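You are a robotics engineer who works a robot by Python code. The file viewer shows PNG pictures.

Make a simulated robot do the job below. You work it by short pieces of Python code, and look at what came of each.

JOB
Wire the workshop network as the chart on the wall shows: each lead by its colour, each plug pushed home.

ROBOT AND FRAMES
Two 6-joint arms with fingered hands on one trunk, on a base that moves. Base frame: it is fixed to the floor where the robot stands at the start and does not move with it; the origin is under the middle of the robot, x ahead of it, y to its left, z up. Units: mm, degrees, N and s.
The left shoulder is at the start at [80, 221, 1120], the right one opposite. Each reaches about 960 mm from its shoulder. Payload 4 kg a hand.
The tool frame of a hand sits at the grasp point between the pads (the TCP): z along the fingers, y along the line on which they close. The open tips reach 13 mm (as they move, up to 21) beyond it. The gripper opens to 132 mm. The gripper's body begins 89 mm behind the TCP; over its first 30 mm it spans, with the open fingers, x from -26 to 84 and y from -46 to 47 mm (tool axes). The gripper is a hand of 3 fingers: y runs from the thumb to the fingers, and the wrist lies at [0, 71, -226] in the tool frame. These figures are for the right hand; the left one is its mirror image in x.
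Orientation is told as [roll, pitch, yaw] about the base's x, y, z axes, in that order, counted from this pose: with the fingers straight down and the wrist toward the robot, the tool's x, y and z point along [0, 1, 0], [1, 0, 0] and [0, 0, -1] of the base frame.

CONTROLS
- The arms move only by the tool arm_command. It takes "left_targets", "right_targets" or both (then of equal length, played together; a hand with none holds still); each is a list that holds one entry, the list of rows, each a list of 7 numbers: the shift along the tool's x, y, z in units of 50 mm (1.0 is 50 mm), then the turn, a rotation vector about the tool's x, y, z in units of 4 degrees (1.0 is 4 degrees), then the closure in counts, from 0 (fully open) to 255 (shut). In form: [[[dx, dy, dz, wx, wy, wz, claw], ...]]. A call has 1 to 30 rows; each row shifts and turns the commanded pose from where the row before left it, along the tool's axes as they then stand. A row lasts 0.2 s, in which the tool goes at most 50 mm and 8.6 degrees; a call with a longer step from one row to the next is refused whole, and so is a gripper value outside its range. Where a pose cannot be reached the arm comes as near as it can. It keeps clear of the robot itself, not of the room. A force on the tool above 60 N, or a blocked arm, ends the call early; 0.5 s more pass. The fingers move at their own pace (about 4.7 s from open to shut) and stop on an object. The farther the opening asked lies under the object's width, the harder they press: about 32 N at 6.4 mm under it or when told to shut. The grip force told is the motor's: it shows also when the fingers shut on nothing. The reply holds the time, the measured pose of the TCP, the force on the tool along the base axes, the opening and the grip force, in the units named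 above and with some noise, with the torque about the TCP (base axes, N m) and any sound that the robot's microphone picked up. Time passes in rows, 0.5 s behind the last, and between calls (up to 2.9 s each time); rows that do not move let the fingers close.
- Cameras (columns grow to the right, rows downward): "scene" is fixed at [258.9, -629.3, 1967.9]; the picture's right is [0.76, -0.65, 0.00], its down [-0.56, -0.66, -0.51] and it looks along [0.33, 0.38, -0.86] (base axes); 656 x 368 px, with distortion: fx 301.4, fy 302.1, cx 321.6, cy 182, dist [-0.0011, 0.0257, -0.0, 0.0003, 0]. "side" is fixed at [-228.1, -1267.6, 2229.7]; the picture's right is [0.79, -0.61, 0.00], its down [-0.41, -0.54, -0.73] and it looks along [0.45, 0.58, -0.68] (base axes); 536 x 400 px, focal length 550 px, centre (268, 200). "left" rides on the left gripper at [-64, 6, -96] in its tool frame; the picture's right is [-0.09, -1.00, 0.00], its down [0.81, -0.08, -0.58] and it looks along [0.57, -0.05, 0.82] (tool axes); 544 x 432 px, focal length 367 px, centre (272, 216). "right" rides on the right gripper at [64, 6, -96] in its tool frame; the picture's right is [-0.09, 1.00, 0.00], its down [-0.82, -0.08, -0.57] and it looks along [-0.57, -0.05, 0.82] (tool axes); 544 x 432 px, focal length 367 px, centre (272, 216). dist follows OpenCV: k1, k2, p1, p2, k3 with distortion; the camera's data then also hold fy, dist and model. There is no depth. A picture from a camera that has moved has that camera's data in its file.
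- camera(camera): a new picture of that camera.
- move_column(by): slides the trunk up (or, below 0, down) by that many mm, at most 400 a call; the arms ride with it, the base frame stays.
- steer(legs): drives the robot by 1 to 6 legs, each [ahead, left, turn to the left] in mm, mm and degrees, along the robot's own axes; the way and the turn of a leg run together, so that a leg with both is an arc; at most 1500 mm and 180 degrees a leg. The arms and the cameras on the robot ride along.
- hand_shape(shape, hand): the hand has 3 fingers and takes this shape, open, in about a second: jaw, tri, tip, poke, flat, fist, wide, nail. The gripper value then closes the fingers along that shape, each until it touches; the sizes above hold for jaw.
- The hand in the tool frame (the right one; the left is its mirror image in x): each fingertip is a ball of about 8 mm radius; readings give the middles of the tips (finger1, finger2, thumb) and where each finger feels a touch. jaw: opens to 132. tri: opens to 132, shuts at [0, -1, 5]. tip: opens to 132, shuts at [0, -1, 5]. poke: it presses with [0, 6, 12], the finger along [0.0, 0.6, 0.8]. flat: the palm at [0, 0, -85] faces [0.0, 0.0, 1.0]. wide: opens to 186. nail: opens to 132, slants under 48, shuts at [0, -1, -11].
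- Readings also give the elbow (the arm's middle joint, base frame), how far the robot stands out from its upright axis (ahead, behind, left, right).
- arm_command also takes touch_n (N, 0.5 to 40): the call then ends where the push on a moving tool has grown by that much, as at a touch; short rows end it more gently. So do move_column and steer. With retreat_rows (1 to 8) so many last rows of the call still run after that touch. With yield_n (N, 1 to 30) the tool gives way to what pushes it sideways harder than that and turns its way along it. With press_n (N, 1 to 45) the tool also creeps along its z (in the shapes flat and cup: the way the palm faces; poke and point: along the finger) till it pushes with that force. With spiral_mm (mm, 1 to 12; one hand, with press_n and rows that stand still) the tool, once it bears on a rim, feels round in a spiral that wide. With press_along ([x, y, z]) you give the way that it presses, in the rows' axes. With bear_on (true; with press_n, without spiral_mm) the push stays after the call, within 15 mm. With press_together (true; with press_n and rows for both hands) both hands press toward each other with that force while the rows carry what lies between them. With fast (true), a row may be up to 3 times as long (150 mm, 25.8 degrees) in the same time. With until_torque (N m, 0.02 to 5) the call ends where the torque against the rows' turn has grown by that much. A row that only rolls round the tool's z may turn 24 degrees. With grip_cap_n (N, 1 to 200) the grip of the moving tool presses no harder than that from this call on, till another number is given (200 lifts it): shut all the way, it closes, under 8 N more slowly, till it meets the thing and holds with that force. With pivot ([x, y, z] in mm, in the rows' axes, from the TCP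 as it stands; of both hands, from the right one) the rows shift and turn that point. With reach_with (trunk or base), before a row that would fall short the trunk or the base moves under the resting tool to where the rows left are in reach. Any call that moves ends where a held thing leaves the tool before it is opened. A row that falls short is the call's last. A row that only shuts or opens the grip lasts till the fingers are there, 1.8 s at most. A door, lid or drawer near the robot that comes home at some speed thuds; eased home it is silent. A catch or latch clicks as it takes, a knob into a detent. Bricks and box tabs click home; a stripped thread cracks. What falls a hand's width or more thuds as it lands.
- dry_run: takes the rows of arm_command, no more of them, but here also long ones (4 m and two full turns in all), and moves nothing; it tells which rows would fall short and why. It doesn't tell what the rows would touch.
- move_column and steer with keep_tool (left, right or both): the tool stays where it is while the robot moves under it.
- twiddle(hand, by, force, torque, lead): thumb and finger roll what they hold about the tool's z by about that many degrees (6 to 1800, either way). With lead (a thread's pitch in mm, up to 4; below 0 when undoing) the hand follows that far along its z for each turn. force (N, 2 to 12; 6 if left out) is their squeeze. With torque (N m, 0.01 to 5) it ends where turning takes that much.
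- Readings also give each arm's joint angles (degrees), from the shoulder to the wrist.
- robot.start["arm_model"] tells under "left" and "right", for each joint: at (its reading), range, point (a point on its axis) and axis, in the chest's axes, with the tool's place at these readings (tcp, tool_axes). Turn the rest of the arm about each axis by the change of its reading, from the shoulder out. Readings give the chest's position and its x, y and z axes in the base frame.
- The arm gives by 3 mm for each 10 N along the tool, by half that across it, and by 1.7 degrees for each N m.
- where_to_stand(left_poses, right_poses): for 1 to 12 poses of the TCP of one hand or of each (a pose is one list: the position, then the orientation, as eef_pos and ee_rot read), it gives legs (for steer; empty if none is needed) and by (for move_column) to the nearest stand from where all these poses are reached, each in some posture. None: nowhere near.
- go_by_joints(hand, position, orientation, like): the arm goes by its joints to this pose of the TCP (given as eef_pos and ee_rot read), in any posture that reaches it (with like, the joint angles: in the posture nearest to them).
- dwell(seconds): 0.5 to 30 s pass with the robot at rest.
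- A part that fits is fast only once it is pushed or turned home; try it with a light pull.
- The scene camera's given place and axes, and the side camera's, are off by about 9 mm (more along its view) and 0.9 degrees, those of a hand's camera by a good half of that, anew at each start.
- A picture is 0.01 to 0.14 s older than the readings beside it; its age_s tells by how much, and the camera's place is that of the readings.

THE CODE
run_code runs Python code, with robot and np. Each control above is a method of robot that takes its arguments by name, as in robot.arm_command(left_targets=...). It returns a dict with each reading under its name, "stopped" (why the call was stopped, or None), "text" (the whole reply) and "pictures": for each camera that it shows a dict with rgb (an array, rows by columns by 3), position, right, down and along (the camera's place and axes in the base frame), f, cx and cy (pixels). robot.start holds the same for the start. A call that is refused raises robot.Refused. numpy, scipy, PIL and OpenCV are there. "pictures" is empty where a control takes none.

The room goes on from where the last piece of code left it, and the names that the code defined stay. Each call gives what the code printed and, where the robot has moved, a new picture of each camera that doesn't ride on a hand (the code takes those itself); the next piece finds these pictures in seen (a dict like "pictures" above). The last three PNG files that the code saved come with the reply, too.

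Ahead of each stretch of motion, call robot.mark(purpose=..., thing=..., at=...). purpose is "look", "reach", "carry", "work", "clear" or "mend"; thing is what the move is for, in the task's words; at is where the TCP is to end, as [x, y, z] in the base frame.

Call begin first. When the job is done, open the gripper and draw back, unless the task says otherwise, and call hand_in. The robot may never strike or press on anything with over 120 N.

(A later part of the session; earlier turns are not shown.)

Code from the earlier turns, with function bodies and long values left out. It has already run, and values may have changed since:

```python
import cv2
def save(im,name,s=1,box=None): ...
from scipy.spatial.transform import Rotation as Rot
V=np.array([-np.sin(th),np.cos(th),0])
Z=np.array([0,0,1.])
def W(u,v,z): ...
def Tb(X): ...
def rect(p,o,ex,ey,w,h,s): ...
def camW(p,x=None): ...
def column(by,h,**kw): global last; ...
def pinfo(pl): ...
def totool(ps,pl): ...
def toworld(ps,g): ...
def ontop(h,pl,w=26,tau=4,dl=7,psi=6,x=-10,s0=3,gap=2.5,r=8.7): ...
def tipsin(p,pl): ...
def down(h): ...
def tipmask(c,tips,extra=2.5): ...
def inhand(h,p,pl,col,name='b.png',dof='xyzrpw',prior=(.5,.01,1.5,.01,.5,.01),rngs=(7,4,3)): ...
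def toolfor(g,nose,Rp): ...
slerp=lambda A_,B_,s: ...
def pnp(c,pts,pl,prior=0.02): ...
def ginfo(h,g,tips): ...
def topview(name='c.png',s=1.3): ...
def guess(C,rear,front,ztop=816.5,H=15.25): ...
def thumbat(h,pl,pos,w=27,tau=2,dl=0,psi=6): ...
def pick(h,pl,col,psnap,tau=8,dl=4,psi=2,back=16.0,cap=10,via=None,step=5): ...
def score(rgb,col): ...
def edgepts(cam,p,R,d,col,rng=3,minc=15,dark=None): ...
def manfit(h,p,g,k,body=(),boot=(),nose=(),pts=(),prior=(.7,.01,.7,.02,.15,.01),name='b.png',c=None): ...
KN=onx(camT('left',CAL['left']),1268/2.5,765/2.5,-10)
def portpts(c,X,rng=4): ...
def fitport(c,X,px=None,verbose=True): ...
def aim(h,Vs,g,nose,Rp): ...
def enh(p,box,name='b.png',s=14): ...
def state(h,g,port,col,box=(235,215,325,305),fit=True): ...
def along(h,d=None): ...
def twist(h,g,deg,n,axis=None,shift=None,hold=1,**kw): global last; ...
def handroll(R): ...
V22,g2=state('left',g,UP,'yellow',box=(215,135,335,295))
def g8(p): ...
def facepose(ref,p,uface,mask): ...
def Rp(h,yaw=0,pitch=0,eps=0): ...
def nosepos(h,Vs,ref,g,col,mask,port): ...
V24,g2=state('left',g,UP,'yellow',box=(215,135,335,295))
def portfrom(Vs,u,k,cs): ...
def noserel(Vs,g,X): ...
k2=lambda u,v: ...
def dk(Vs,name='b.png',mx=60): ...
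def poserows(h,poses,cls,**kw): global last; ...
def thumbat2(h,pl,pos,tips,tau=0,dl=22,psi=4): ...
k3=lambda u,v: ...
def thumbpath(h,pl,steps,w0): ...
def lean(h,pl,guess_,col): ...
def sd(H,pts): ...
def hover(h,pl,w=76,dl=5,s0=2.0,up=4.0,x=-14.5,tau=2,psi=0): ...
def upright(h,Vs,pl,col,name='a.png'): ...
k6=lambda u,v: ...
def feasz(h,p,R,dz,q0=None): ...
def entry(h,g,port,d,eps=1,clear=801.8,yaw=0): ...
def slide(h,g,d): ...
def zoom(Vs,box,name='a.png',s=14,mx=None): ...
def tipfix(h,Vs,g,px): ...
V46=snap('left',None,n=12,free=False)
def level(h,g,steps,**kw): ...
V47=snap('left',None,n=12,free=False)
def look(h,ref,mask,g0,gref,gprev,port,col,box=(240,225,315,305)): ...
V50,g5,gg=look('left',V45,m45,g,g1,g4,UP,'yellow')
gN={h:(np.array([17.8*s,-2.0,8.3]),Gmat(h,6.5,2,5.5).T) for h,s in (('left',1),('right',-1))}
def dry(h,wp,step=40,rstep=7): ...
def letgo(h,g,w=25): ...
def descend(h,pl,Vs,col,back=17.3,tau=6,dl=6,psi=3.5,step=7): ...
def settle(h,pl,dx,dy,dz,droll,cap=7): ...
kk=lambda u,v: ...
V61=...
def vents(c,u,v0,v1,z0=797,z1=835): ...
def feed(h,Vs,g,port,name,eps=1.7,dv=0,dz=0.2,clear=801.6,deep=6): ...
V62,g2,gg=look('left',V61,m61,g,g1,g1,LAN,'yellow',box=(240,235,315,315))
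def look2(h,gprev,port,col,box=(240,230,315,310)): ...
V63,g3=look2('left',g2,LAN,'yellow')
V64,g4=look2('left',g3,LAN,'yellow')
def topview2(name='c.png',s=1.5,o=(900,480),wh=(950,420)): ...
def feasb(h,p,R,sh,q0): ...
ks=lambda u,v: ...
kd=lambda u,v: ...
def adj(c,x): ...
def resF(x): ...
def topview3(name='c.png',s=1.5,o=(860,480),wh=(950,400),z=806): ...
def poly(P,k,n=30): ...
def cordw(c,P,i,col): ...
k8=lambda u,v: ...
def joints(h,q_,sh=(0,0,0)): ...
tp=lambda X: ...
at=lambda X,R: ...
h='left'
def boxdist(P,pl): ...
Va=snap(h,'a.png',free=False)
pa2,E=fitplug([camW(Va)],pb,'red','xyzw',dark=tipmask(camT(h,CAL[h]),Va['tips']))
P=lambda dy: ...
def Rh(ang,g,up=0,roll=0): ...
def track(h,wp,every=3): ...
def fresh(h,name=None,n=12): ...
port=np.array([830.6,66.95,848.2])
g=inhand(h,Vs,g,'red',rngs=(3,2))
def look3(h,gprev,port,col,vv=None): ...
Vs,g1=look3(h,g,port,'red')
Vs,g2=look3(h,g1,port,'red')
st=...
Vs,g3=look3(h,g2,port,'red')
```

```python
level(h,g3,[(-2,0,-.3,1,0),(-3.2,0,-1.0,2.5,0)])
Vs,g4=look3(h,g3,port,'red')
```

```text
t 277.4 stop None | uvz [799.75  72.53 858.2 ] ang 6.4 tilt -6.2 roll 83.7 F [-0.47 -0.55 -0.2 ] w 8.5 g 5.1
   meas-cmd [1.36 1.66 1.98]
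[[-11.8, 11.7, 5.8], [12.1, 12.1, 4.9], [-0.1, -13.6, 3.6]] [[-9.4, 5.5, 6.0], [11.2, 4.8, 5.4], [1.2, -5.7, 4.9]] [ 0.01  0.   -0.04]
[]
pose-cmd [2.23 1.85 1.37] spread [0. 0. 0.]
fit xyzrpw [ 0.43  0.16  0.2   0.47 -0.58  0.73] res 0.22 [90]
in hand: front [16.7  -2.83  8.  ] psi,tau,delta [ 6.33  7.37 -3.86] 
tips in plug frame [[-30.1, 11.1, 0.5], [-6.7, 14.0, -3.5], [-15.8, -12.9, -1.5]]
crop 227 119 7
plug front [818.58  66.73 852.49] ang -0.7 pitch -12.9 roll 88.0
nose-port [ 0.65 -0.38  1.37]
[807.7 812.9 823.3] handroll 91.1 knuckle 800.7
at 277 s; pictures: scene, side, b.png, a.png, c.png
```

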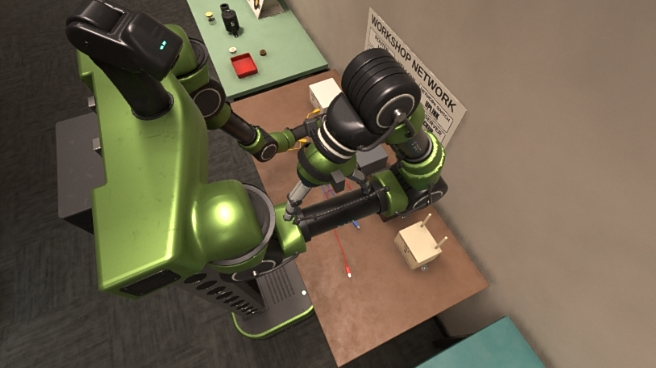

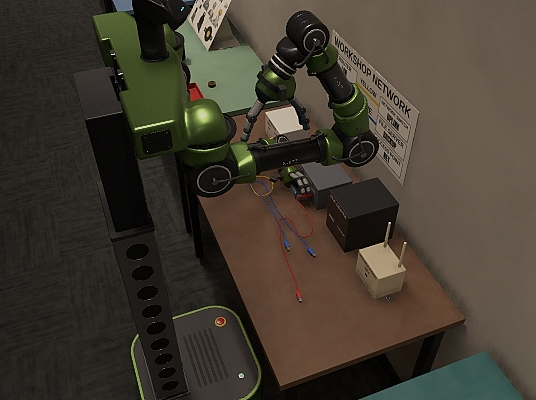

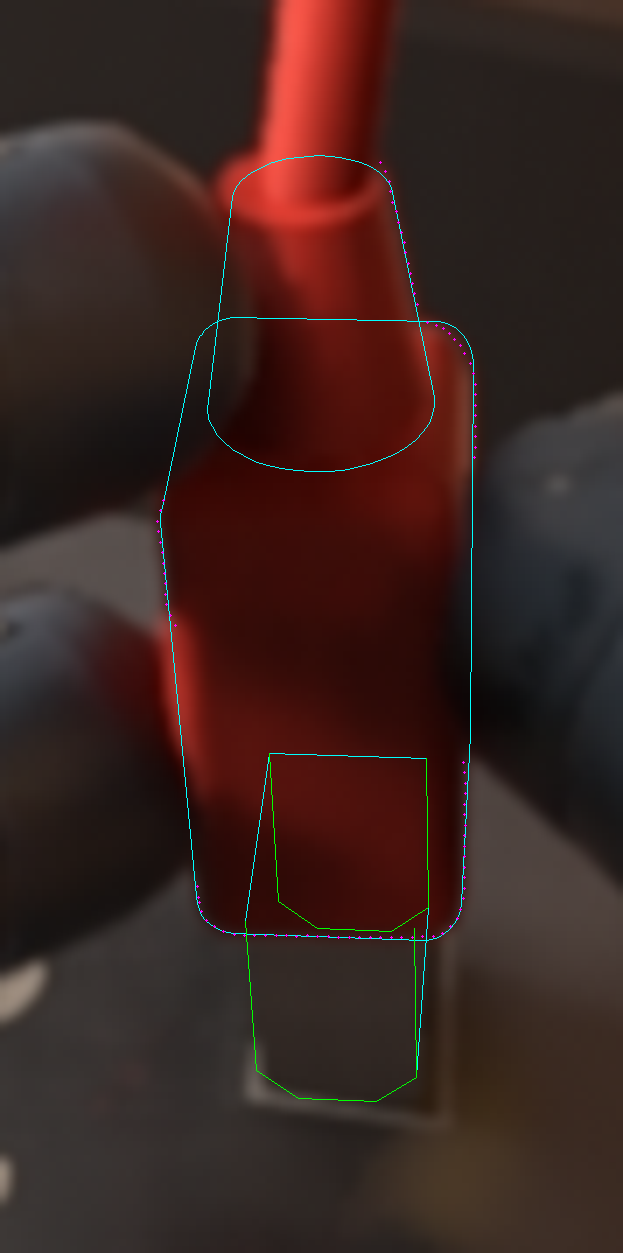

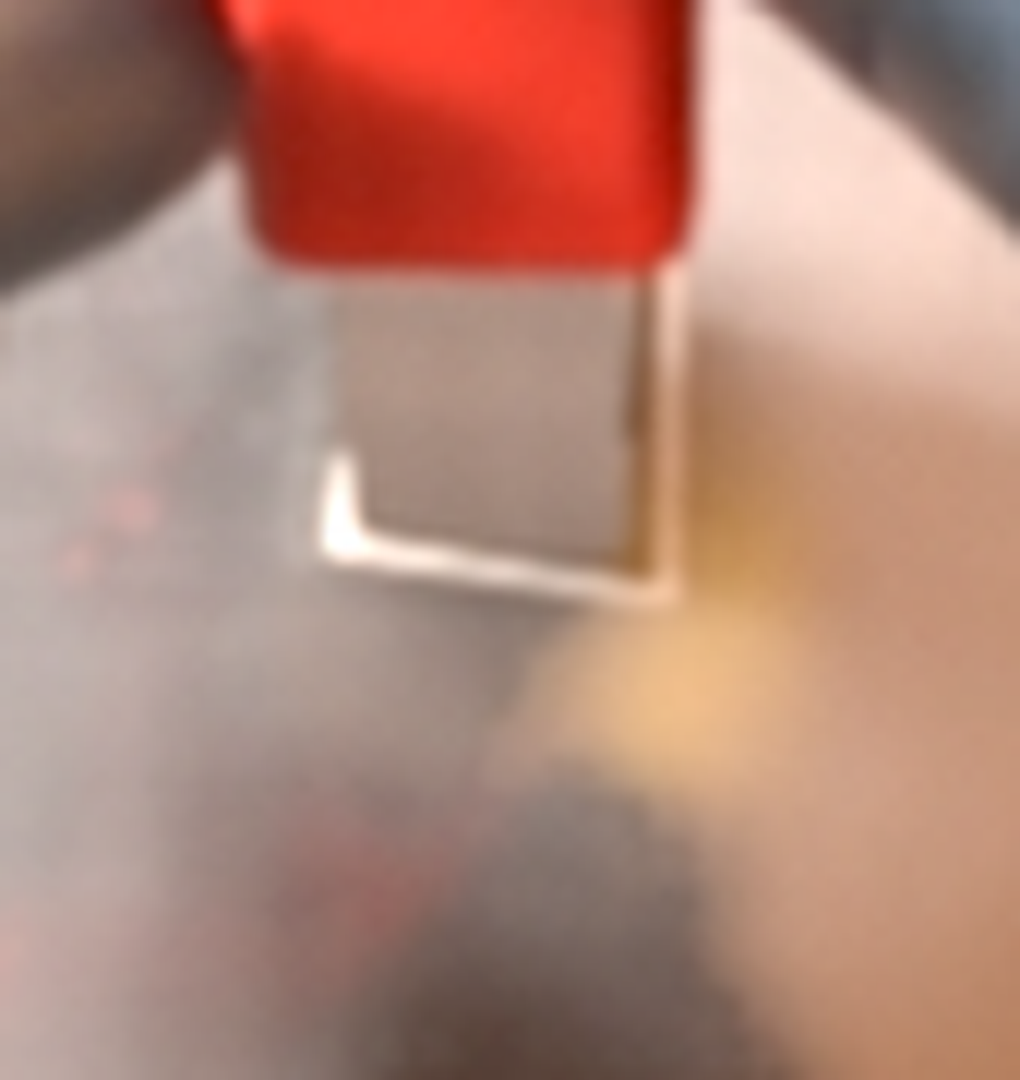

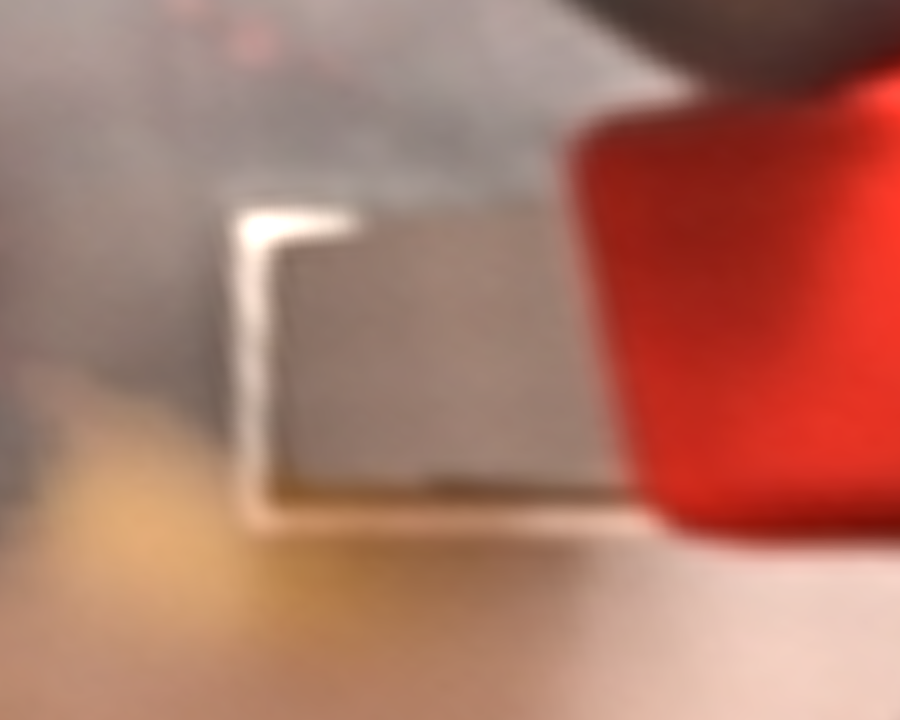

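```python
for n_,v_ in list(globals().items()):
    if isinstance(v_,dict) and 'rgb' in v_ and 'pose' in v_:
        print(n_,v_.get('h'),Tb(v_['pose'][0]).round(1),round(handroll(v_['pose'][1]),1))
    elif isinstance(v_,(list,tuple)) and len(v_) and isinstance(v_[0],dict) and 'rgb' in v_[0]: print('list',n_,len(v_))
import os;print(os.listdir('.'))
```

```text
V1 None [659.5 419.  955.8] 2.7
V2 None [671.6 254.8 900.1] 4.4
V3 left [662.4 180.7 857.2] 8.7
V4 left [699.4 149.8 836.2] 9.4
V5 left [701.4 150.  818.1] 9.2
V6 left [700.2 151.4 818.4] 9.3
V7 left [682.  155.5 834.7] 6.1
V8 left [710.  150.5 823.4] 6.0
V9 left [696.3 153.2 828.9] 6.0
V10 left [702.1 150.8 823.5] 4.8
V11 left [700.2 148.5 818.7] 9.2
V12 left [699.9 148.8 817.3] 9.2
V13 left [755.4 275.3 863.6] 82.3
V14 left [735.8 271.  820.2] 1.8
V15 left [753.6 254.8 825.1] 0.6
Va left [ 650.  -320.5  816. ] 4.5
V16 left [750.  264.7 816.6] 6.3
Vv left [800. 271. 854.] 88.8
V17 left [780.1 273.2 858.8] 83.4
V18 left [797.1 271.9 851.1] 84.0
V19 left [799.8 274.2 851.4] 84.0
V20 left [799.5 272.6 851. ] 84.9
V21 left [800.8 273.9 851.5] 87.5
V22 left [801.  273.7 851.3] 85.3
V23 left [798.9 272.8 853.7] 88.7
V24 left [800. 271. 854.] 88.8
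V25 left [787.9 266.  856.4] 2.8
V26 left [797.3 267.3 857.8] 6.4
V27 left [799.4 267.1 856.2] 6.4
V28 left [799.3 268.4 859.9] 8.6
V29 left [799.2 268.  859.6] 8.6
V30 left [798.2 267.4 859.3] 8.6
V31 left [800.  267.6 859.1] 8.7
V32 left [800.  268.4 858.3] 8.7
V33 left [741.9 268.1 858.2] 8.9
V34 left [737.7 257.6 818.9] 18.4
V35 left [744.1 240.5 820.6] 11.6
V36 left [748.7 229.5 822.9] 21.7
V37 left [745.5 242.4 821.2] 21.7
V38 left [745.7 242.  820.4] 14.9
Vs left [801.5  72.9 857. ] 91.1
V39 left [746.2 246.3 814. ] 0.7
V40 left [746.2 246.3 814. ] 0.7
V41 left [754.8 200.7 827.4] 5.4
V42 left [753.5 212.  822.6] 5.4
V43 left [743.5 245.4 816.5] 0.2
V44 left [743.4 245.3 816.5] 0.3
V45 left [792.4 272.7 855.9] 85.0
V46 left [801.5 272.2 854.9] 86.4
V47 left [806.1 271.4 852.1] 83.8
V48 left [813.3 272.8 851.5] 83.0
V49 left [806.7 271.6 852.4] 83.3
V50 left [812.4 272.  851.3] 83.2
V51 left [811.4 271.7 851.6] 82.0
V52 left [791.8 300.6 872.4] 50.9
V53 left [662.5 164.5 841.5] 7.0
V54 left [656.4 166.3 817.7] 7.9
V55 left [655.4 166.1 816.2] 6.8
V56 left [754.3 375.9 867.4] 66.0
V57 left [790.1 440.  856.2] 86.2
V58 left [742.9 468.5 821.7] 15.9
V59 left [746.  465.4 815.8] 3.0
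V60 left [744.2 463.6 814.4] 3.0
V61 left [789.3 441.4 856.8] 87.0
V62 left [801.2 441.3 853.9] 87.1
V63 left [805.6 441.4 851.8] 84.5
V64 left [811.9 442.1 851. ] 81.8
V65 left [788.8 469.2 872.5] 50.0
V66 left [771.  206.2 853.7] 11.8
V67 left [690.4 280.8 840.1] 3.9
V68 left [605.2 311.  846.8] 3.9
V69 left [609.3 310.5 872.4] 3.9
V70 left [634.9 307.6 895.9] 20.5
V71 left [688.3 -79.7 847.8] 4.8
V72 left [690.7 -98.5 816.7] 0.9
V73 left [690.  -95.9 816.5] 0.9
V74 left [659.1 -96.2 818.5] 0.4
VNET left [ 761.8 -296.8  912.8] 4.0
['now.json', '.link', '.new', 'a.png', '.mark', 'c.png', '.shown', 'printed.txt', 'pics', 'b.png']
at 277 s; pictures: none, as the robot has not moved
```

```python
def sheet(Vl,box=(250,240,300,292),s=9,name='a.png',nc=3):
    ims=[]
    for Vx in Vl:
        im=Vx['rgb'][box[1]:box[3],box[0]:box[2]].astype(np.float32);mx=np.percentile(im[18:],99.5);im=((im-im.min())/(mx-im.min())).clip(0,1)*255
        ims.append(cv2.resize(im,None,fx=s,fy=s,interpolation=cv2.INTER_CUBIC).clip(0,255))
    while len(ims)%nc: ims.append(ims[0]*0)
    save(np.vstack([np.hstack(ims[i:i+nc]) for i in range(0,len(ims),nc)]),name)
sheet([V46,V47,V50,V62,V63,V64,V24,V22,Vs])
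```

```text
at 277 s; pictures: a.png
```

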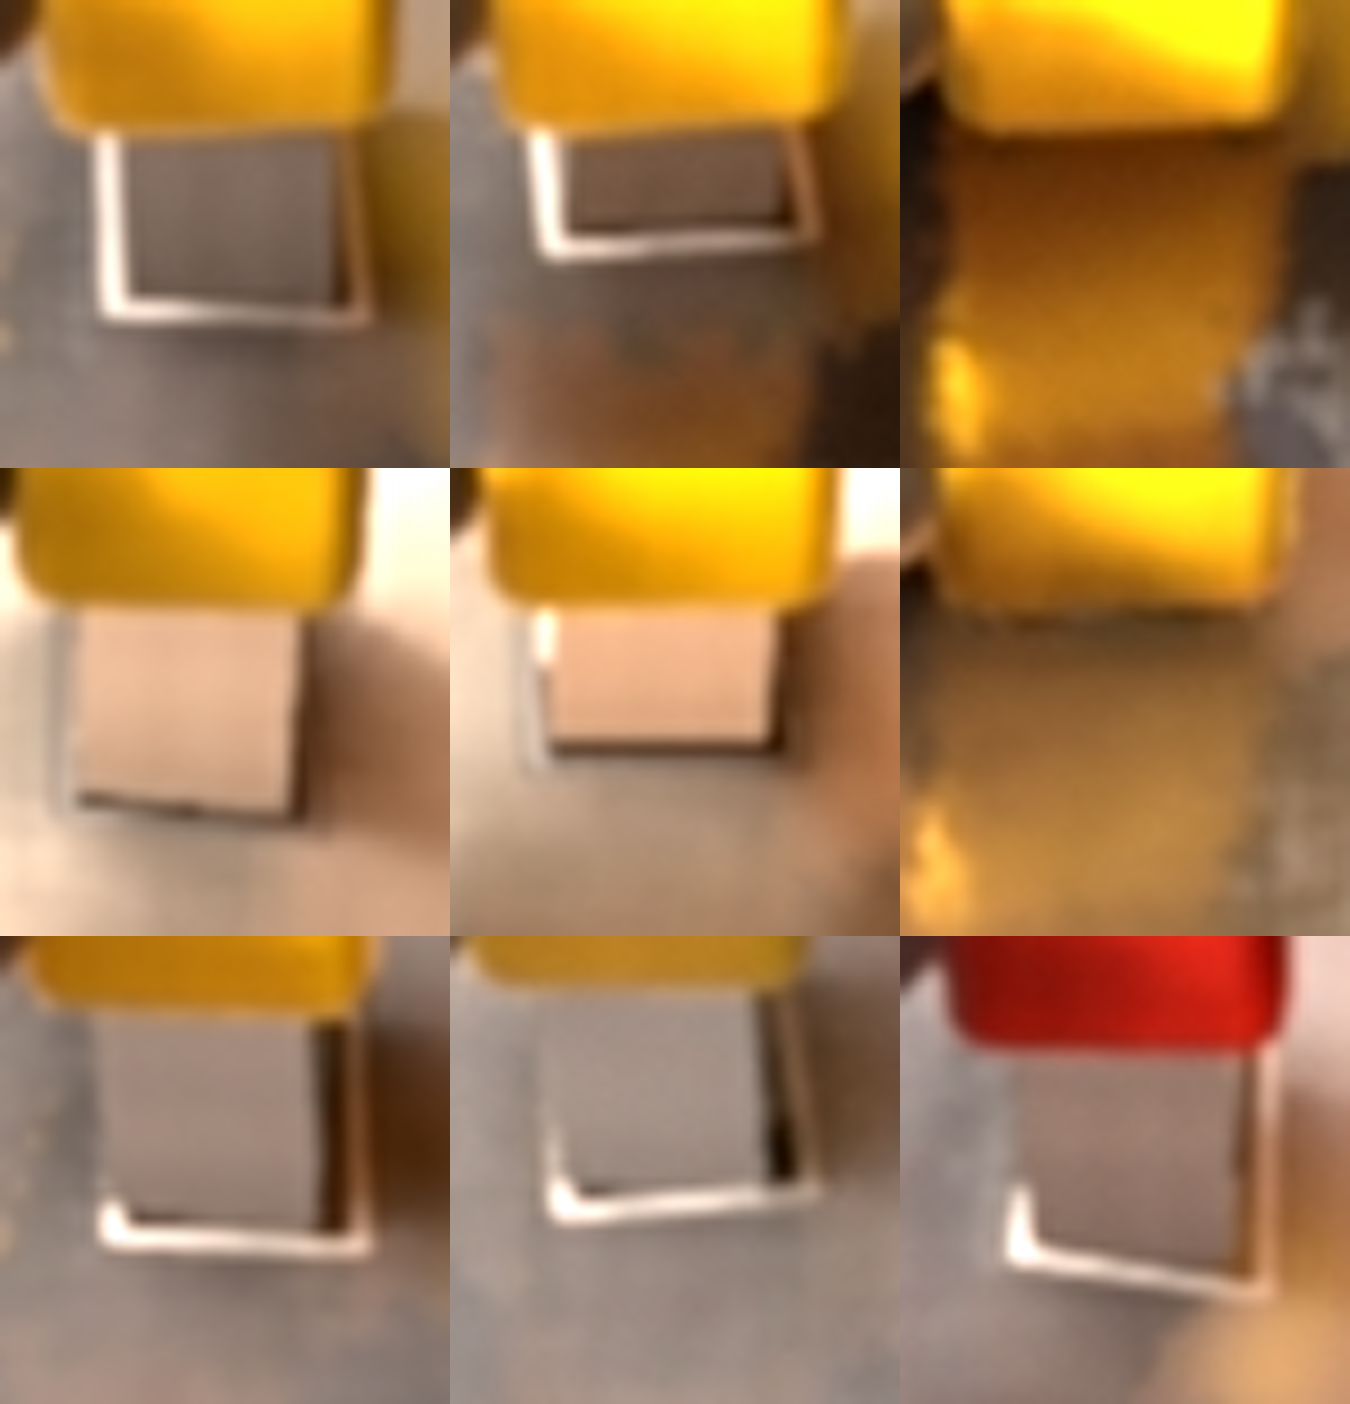

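```python
Vcur=Vs
gt=totool(Va['pose'],pa2);print(Rot.from_matrix(gt[1].T).as_euler('ZYX',degrees=True))
gx=inhand(h,Va,gt,'red',name=None)
for nm in ('V45','V46','V61','V62','V24','V22'):
    Vx=globals()[nm];print(nm);gx=inhand(h,Vx,gN['left'],'yellow',name=None);pinfo(toworld(Vx['pose'],gx))
ims=[]
for Vx in (V61,V62,Vcur):
    im=Vx['rgb'][135:290,235:310].astype(np.float32);im=(im/255)**.6*255
    ims.append(cv2.resize(im,None,fx=7,fy=7,interpolation=cv2.INTER_CUBIC).clip(0,255))
save(np.hstack(ims),'a.png')
```

```text
[ 3.21  4.91 -2.19]
fit xyzrpw [-0.03 -0.02 -0.22  1.19 -2.38  0.12] res 0.24 [158]
in hand: front [15.29  2.27  8.02] psi,tau,delta [ 2.97  7.35 -3.26] 
tips in plug frame [[-29.0, 14.1, -0.8], [-4.7, 16.0, -3.4], [-13.9, -23.2, -0.5]]
V45
fit xyzrpw [-0.04  0.2  -0.18 -0.13 -0.92 -1.24] res 0.19 [92]
in hand: front [17.75 -2.08  8.32] psi,tau,delta [6.77 7.4  2.23] 
tips in plug frame [[-31.0, 10.6, 1.2], [-7.2, 14.0, -1.8], [-17.6, -12.5, -3.5]]
plug front [811.  266.8 853.1] ang -0.1 pitch -7.1 roll 87.2
V46
fit xyzrpw [-0.13 -0.38 -0.03 -0.    0.44 -1.78] res 0.19 [89]
in hand: front [17.61 -2.77  8.17] psi,tau,delta [7.27 6.06 1.95] 
tips in plug frame [[-31.1, 11.0, 0.6], [-7.8, 12.8, -2.1], [-17.3, -11.9, -3.7]]
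plug front [819.95 266.52 851.23] ang 1.3 pitch -8.6 roll 88.5
V61
fit xyzrpw [ 0.05 -0.19 -0.56  1.68  3.44 -0.31] res 0.12 [99]
in hand: front [17.95 -2.29  6.98] psi,tau,delta [ 5.64  3.24 -0.01] 
tips in plug frame [[-30.5, 11.3, -0.1], [-7.6, 14.5, -2.0], [-17.5, -12.1, -2.4]]
plug front [807.69 436.5  853.05] ang 3.4 pitch -9.2 roll 87.2
V62
fit xyzrpw [-0.58  0.11 -0.69  1.34  3.34  1.67] res 0.17 [98]
in hand: front [17.41 -1.5   6.79] psi,tau,delta [3.69 3.28 0.39] 
tips in plug frame [[-30.3, 10.7, 0.4], [-6.5, 14.0, -1.8], [-17.3, -12.2, -2.3]]
plug front [819.   436.02 851.31] ang 1.4 pitch -6.5 roll 87.7
V24
fit xyzrpw [-2.78  0.36  0.1   3.47 -1.1  -1.42] res 0.39 [91]
in hand: front [15.01 -1.7   8.31] psi,tau,delta [ 6.5   7.96 -1.37] 
tips in plug frame [[-28.4, 10.8, 0.8], [-4.3, 12.8, -2.5], [-14.1, -12.5, -1.9]]
plug front [816.32 265.72 852.22] ang 3.3 pitch -6.4 roll 87.4
V22
fit xyzrpw [-1.96  0.9   2.24  3.56  0.45 -3.34] res 0.23 [89]
in hand: front [15.62 -1.6  10.17] psi,tau,delta [ 8.43  6.48 -1.61] 
tips in plug frame [[-30.3, 9.8, -1.5], [-6.7, 13.5, -4.9], [-13.9, -12.7, -5.0]]
plug front [818.05 265.9  850.88] ang 2.3 pitch -1.9 roll 83.0
at 277 s; pictures: a.png
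```

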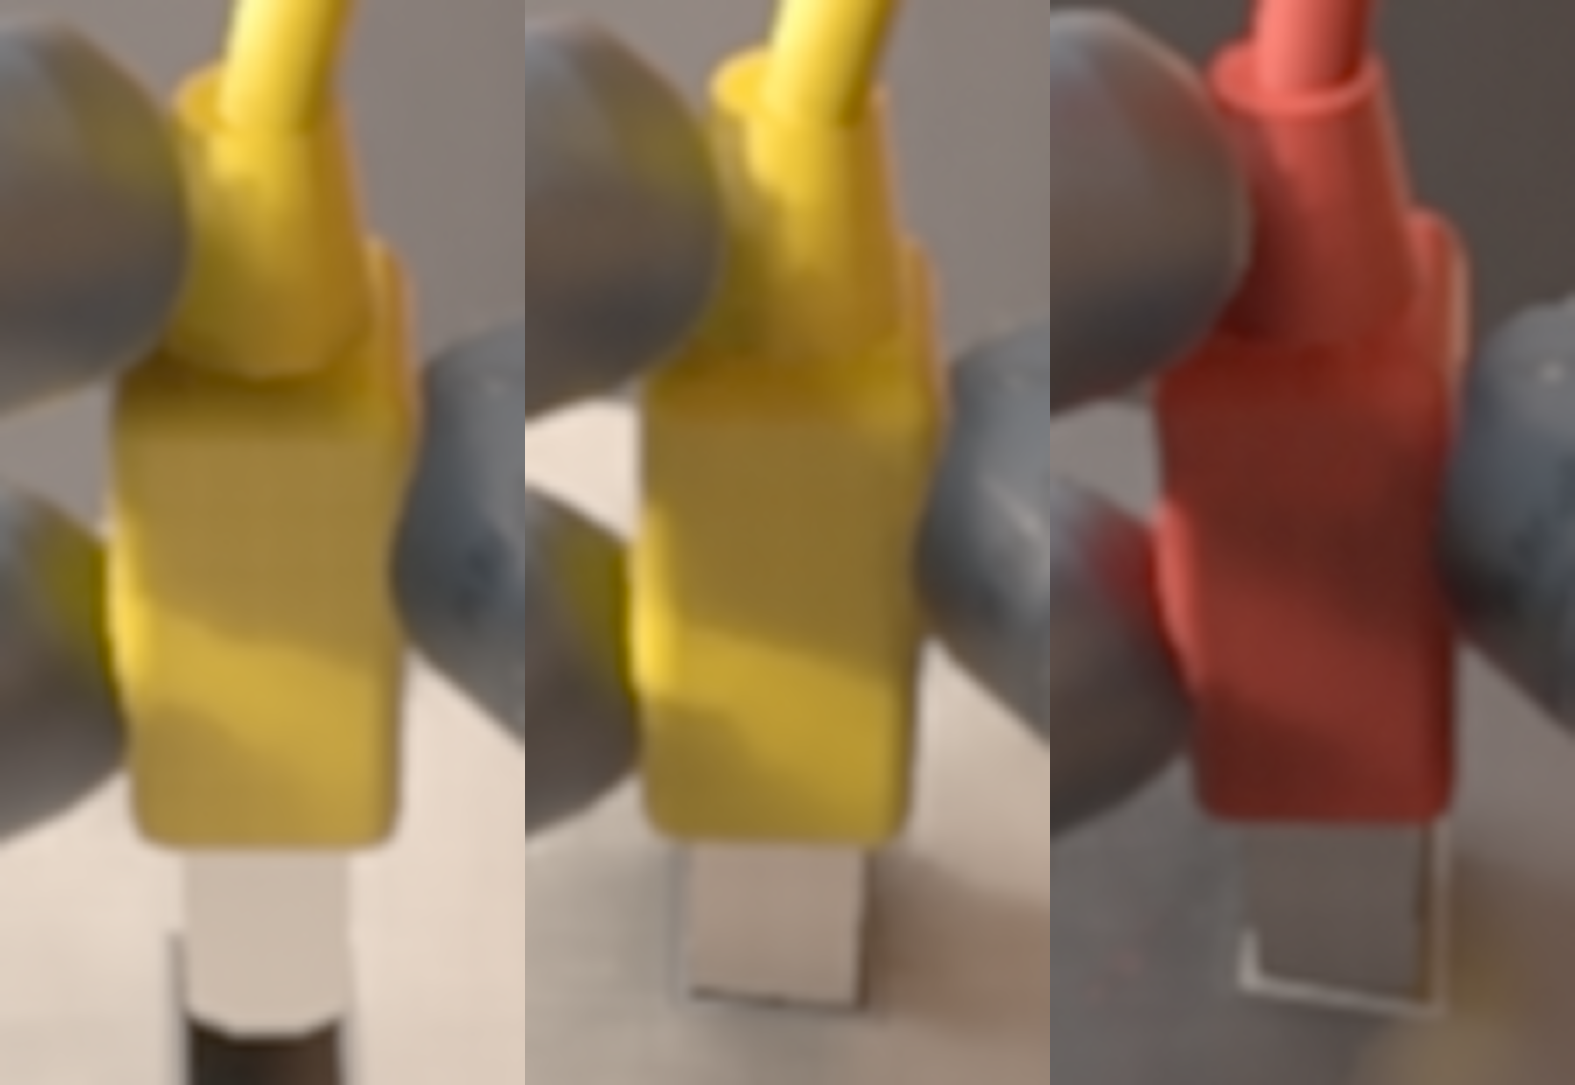

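```python
level(h,g4,[(0.2,0,-0.6,0,0.5),(1.1,0,-0.8,0.3,0.9),(2.1,0,-0.9,1,1.4),(3.1,0,-0.95,1.8,1.9),(4.1,0,-1.0,2.6,2.4),(5.1,0,-1.0,3.4,2.9)],touch_n=6,grip_cap_n=9)
Vs,g5=look3(h,g4,port,'red')
```

```text
t 279.0 stop stopped in row 5 (left hand): the force on the tool changed by as much as was asked; the commanded pose now lies on the row's line, as far along as the tool got | uvz [800.58  71.1  856.1 ] ang 6.6 tilt -4.9 roll 85.1 F [-2.63 -0.97  0.8 ] w 8.5 g 8.7
   meas-cmd [-3.17  1.23  1.66]
[[-11.8, 11.7, 5.8], [12.1, 12.1, 4.9], [0.6, -12.2, 4.2]] [[-9.0, 6.6, 5.8], [10.5, 6.3, 4.7], [0.8, -5.7, 4.7]] [ 0.01 -0.02  0.01]
["stopped in row 5 (left hand): the force on the tool changed by as much as was asked; the commanded pose now lies on the row's line, as far along as the tool got"]
pose-cmd [ 0.2   0.81 -1.1 ] spread [0. 0. 0.]
fit xyzrpw [-0.14  0.61 -0.14 -0.86  0.38  1.36] res 0.14 [82]
in hand: front [16.68 -1.89  7.84] psi,tau,delta [ 5.07  6.91 -3.04] 
tips in plug frame [[-29.7, 10.9, 0.7], [-6.2, 13.3, -3.1], [-15.3, -11.9, -1.1]]
crop 226 118 7
plug front [818.24  66.87 850.52] ang 0.0 pitch -10.4 roll 86.9
nose-port [ 0.42 -0.07 -0.02]
[806.2 811.3 821.8] handroll 89.4 knuckle 798.7
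at 279 s; pictures: scene, side, b.png, a.png, c.png
```

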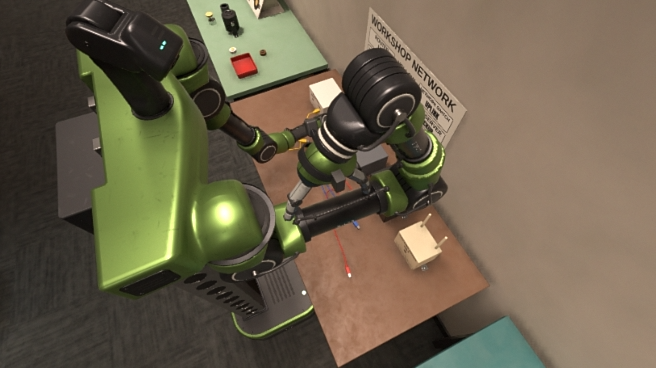

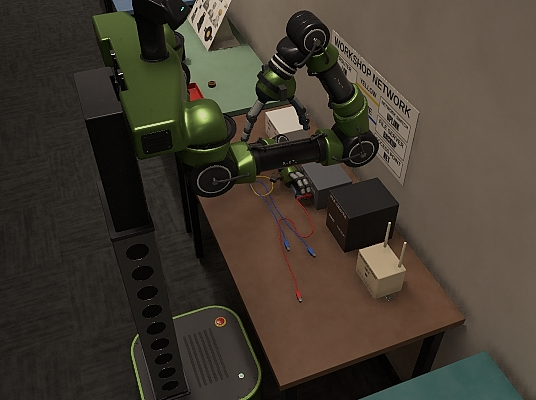

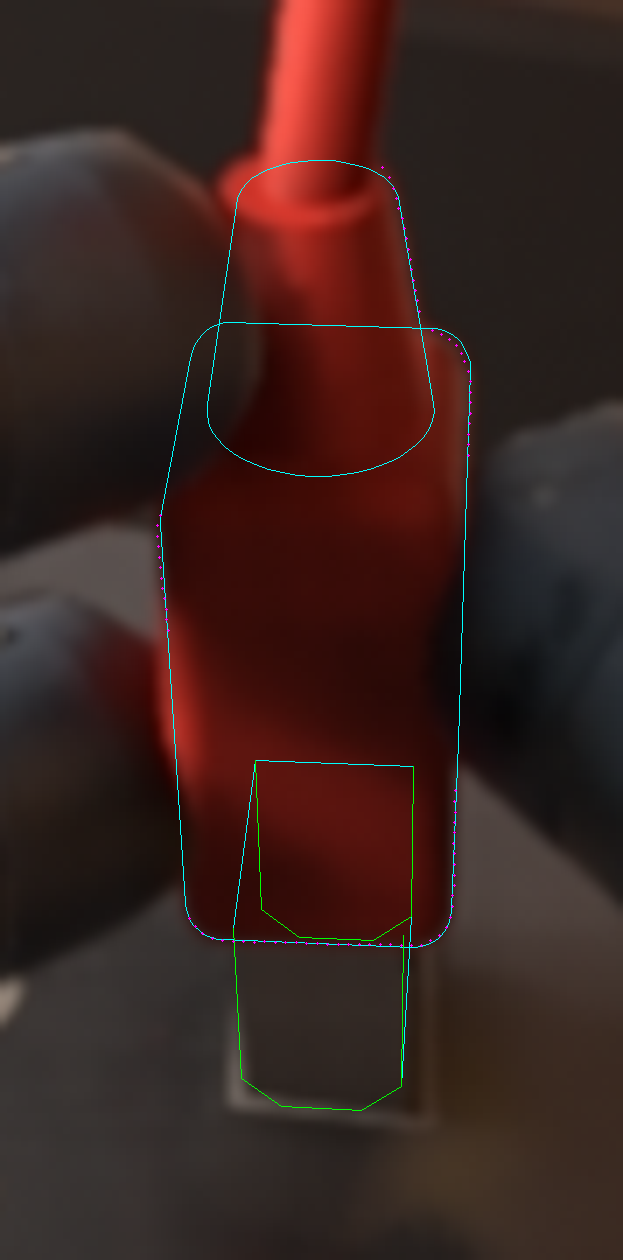

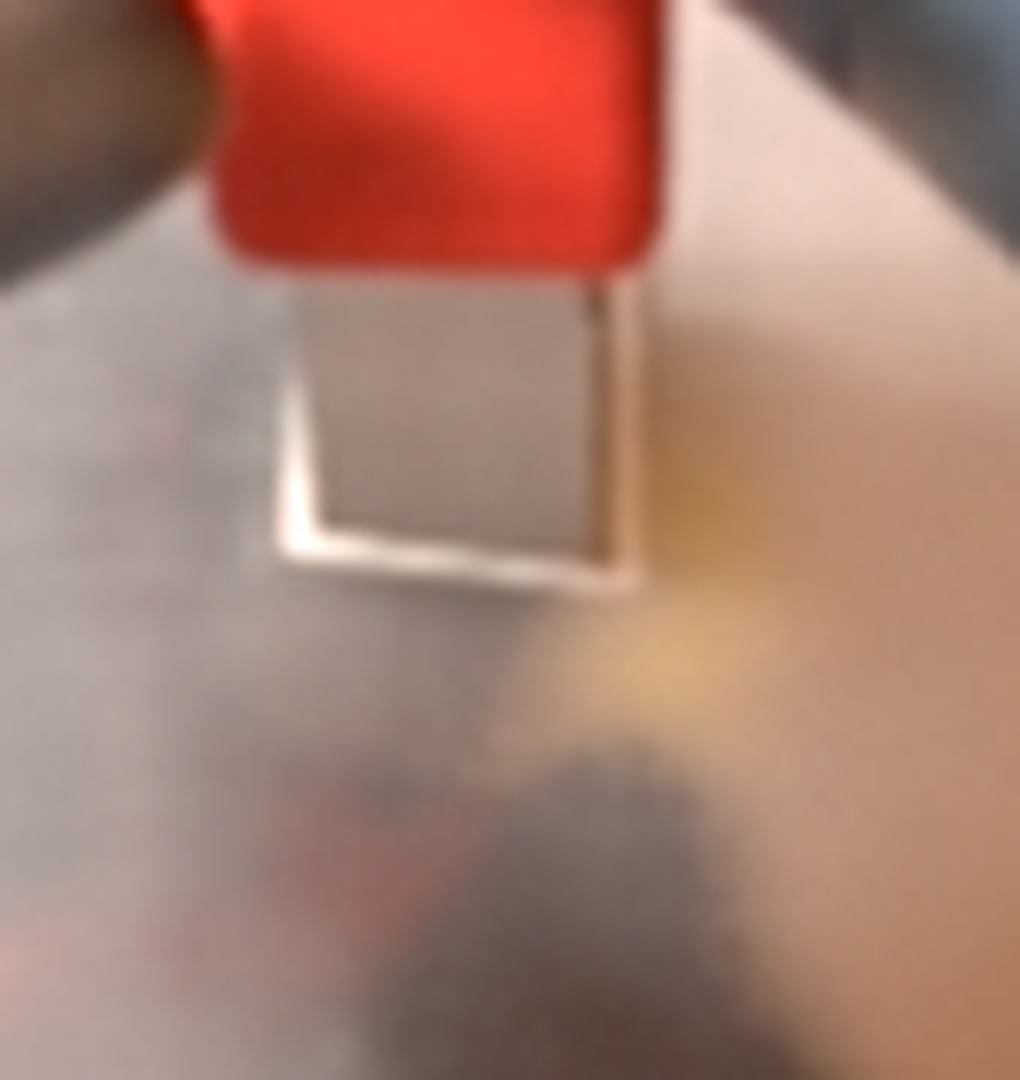

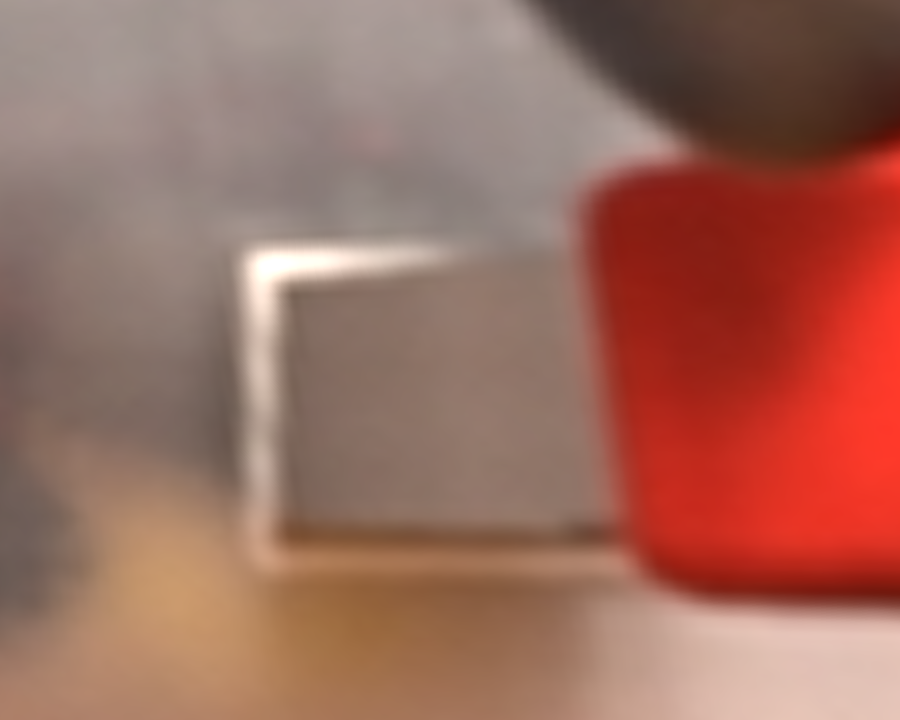

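```python
VP5=Vs
level(h,g5,[(-2.1,-0.4,0,0,0)])
Vs,g6=look3(h,g5,port,'red');VP6=Vs
```

```text
t 279.8 stop None | uvz [799.7   71.26 855.3 ] ang 6.7 tilt -4.2 roll 85.7 F [-0.43  0.4  -0.2 ] w 8.4 g 6.6
   meas-cmd [1.26 0.56 0.46]
[[-11.8, 11.7, 5.8], [12.1, 12.1, 4.9], [-0.3, -12.9, 4.1]] [[-9.1, 6.9, 6.1], [10.8, 6.0, 4.7], [0.3, -6.5, 3.4]] [-0.02  0.01  0.02]
[]
pose-cmd [1.49 1.36 0.62] spread [0. 0. 0.]
fit xyzrpw [ 0.3  -0.29 -0.02  0.29 -0.   -0.72] res 0.11 [86]
in hand: front [16.94 -2.37  7.82] psi,tau,delta [ 5.75  6.94 -3.33] 
tips in plug frame [[-30.1, 11.0, 0.7], [-6.7, 13.7, -3.1], [-16.3, -12.4, -1.0]]
crop 227 119 7
plug front [817.69  67.1  851.88] ang 0.2 pitch -10.5 roll 86.4
nose-port [-0.13  0.19  1.3 ]
[802.9 807.5 812.5 823. ] handroll 89.2 knuckle 800.5
at 280 s; pictures: scene, side, b.png, a.png, c.png
```

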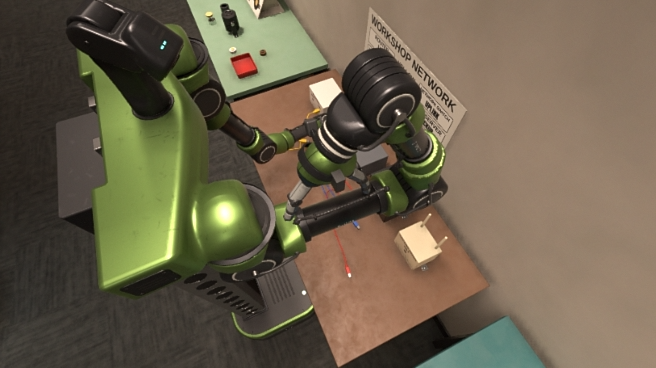

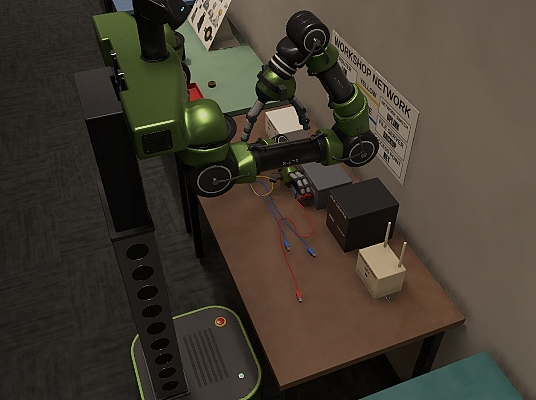

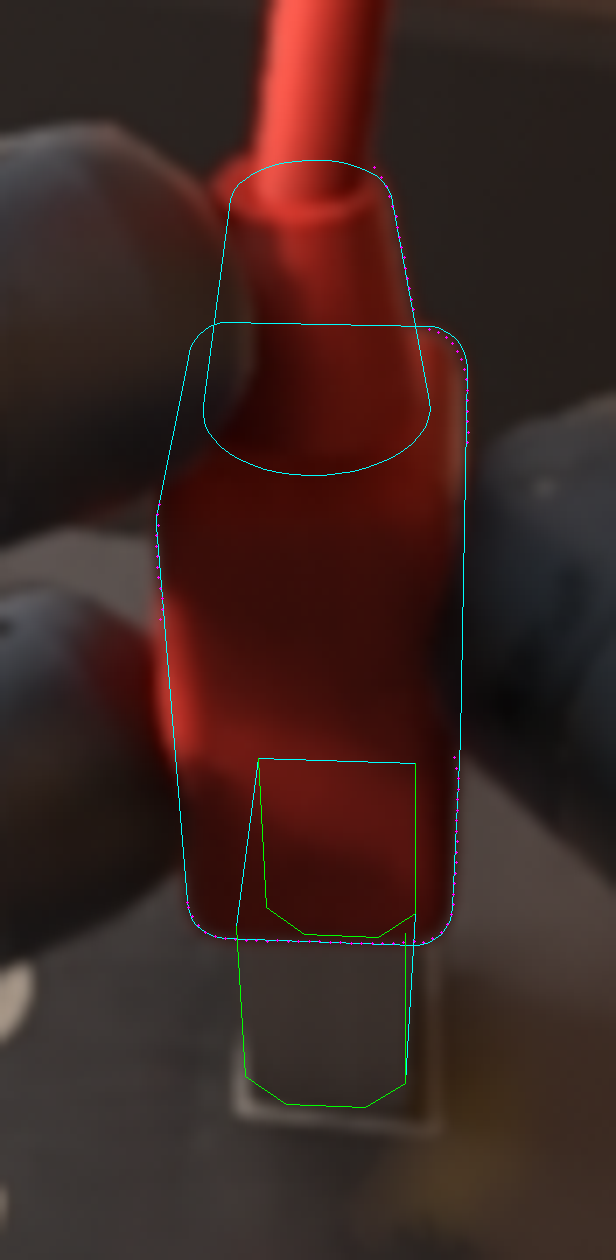

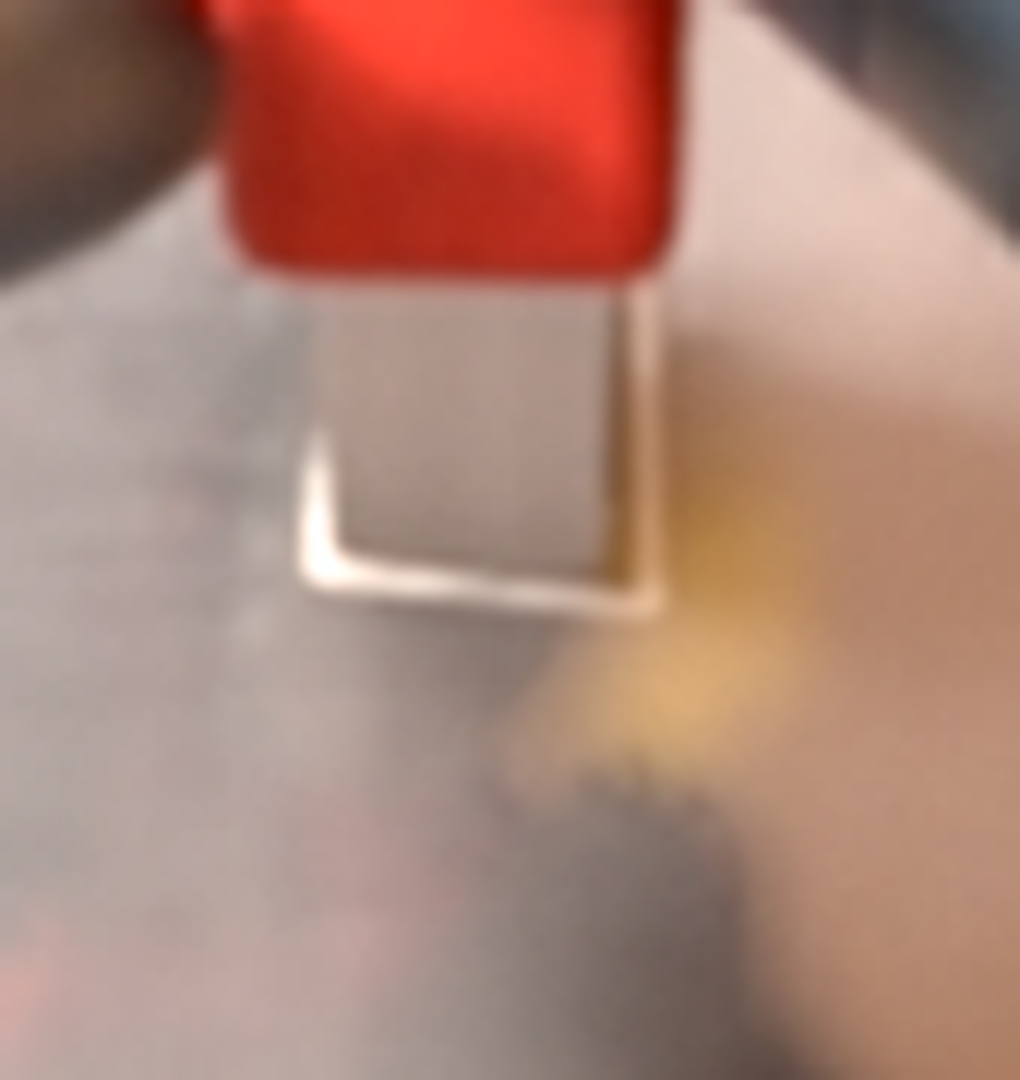

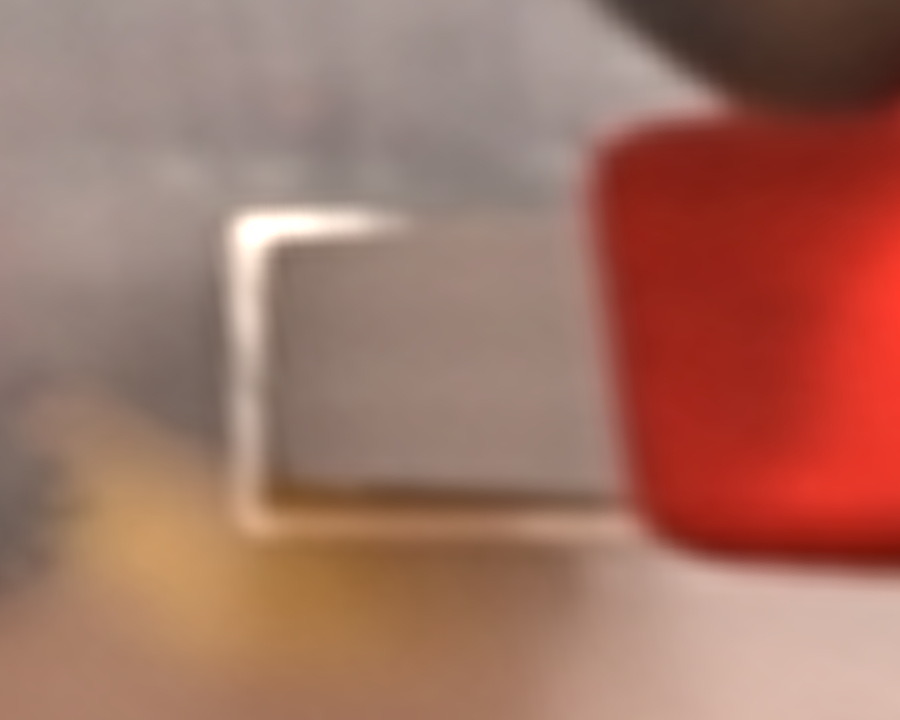

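```python
level(h,g6,[(-.3,-.1,-.1,-2.5,-.6),(-.3,-.15,-.6,-4.5,-1.5)])
Vs,g7=look3(h,g6,port,'red');VP7=Vs
```

```text
t 280.7 stop None | uvz [800.81  72.11 857.5 ] ang 6.7 tilt -8.9 roll 81.1 F [ 0.15 -0.16  0.1 ] w 8.4 g 6.5
   meas-cmd [2.32 0.61 1.  ]
[[-11.8, 11.7, 5.8], [12.1, 12.1, 4.9], [-0.3, -12.9, 4.1]] [[-8.6, 8.1, 6.3], [10.9, 6.1, 5.3], [0.9, -5.9, 3.9]] [0.02 0.01 0.01]
[]
pose-cmd [2.73 0.62 0.88] spread [0. 0. 0.]
fit xyzrpw [-0.1   0.15 -0.14 -0.08  0.29  0.83] res 0.19 [88]
in hand: front [16.91 -2.01  7.63] psi,tau,delta [ 4.92  6.64 -3.28] 
tips in plug frame [[-29.9, 11.1, 0.7], [-6.4, 13.4, -3.0], [-16.4, -12.5, -0.9]]
crop 227 119 7
plug front [818.82  66.47 852.68] ang 0.2 pitch -14.1 roll 88.1
nose-port [ 0.83 -0.44  1.31]
[800.7 802.6 807.9 812.9] handroll 90.3 knuckle 801.8
at 281 s; pictures: scene, side, b.png, a.png, c.png
```

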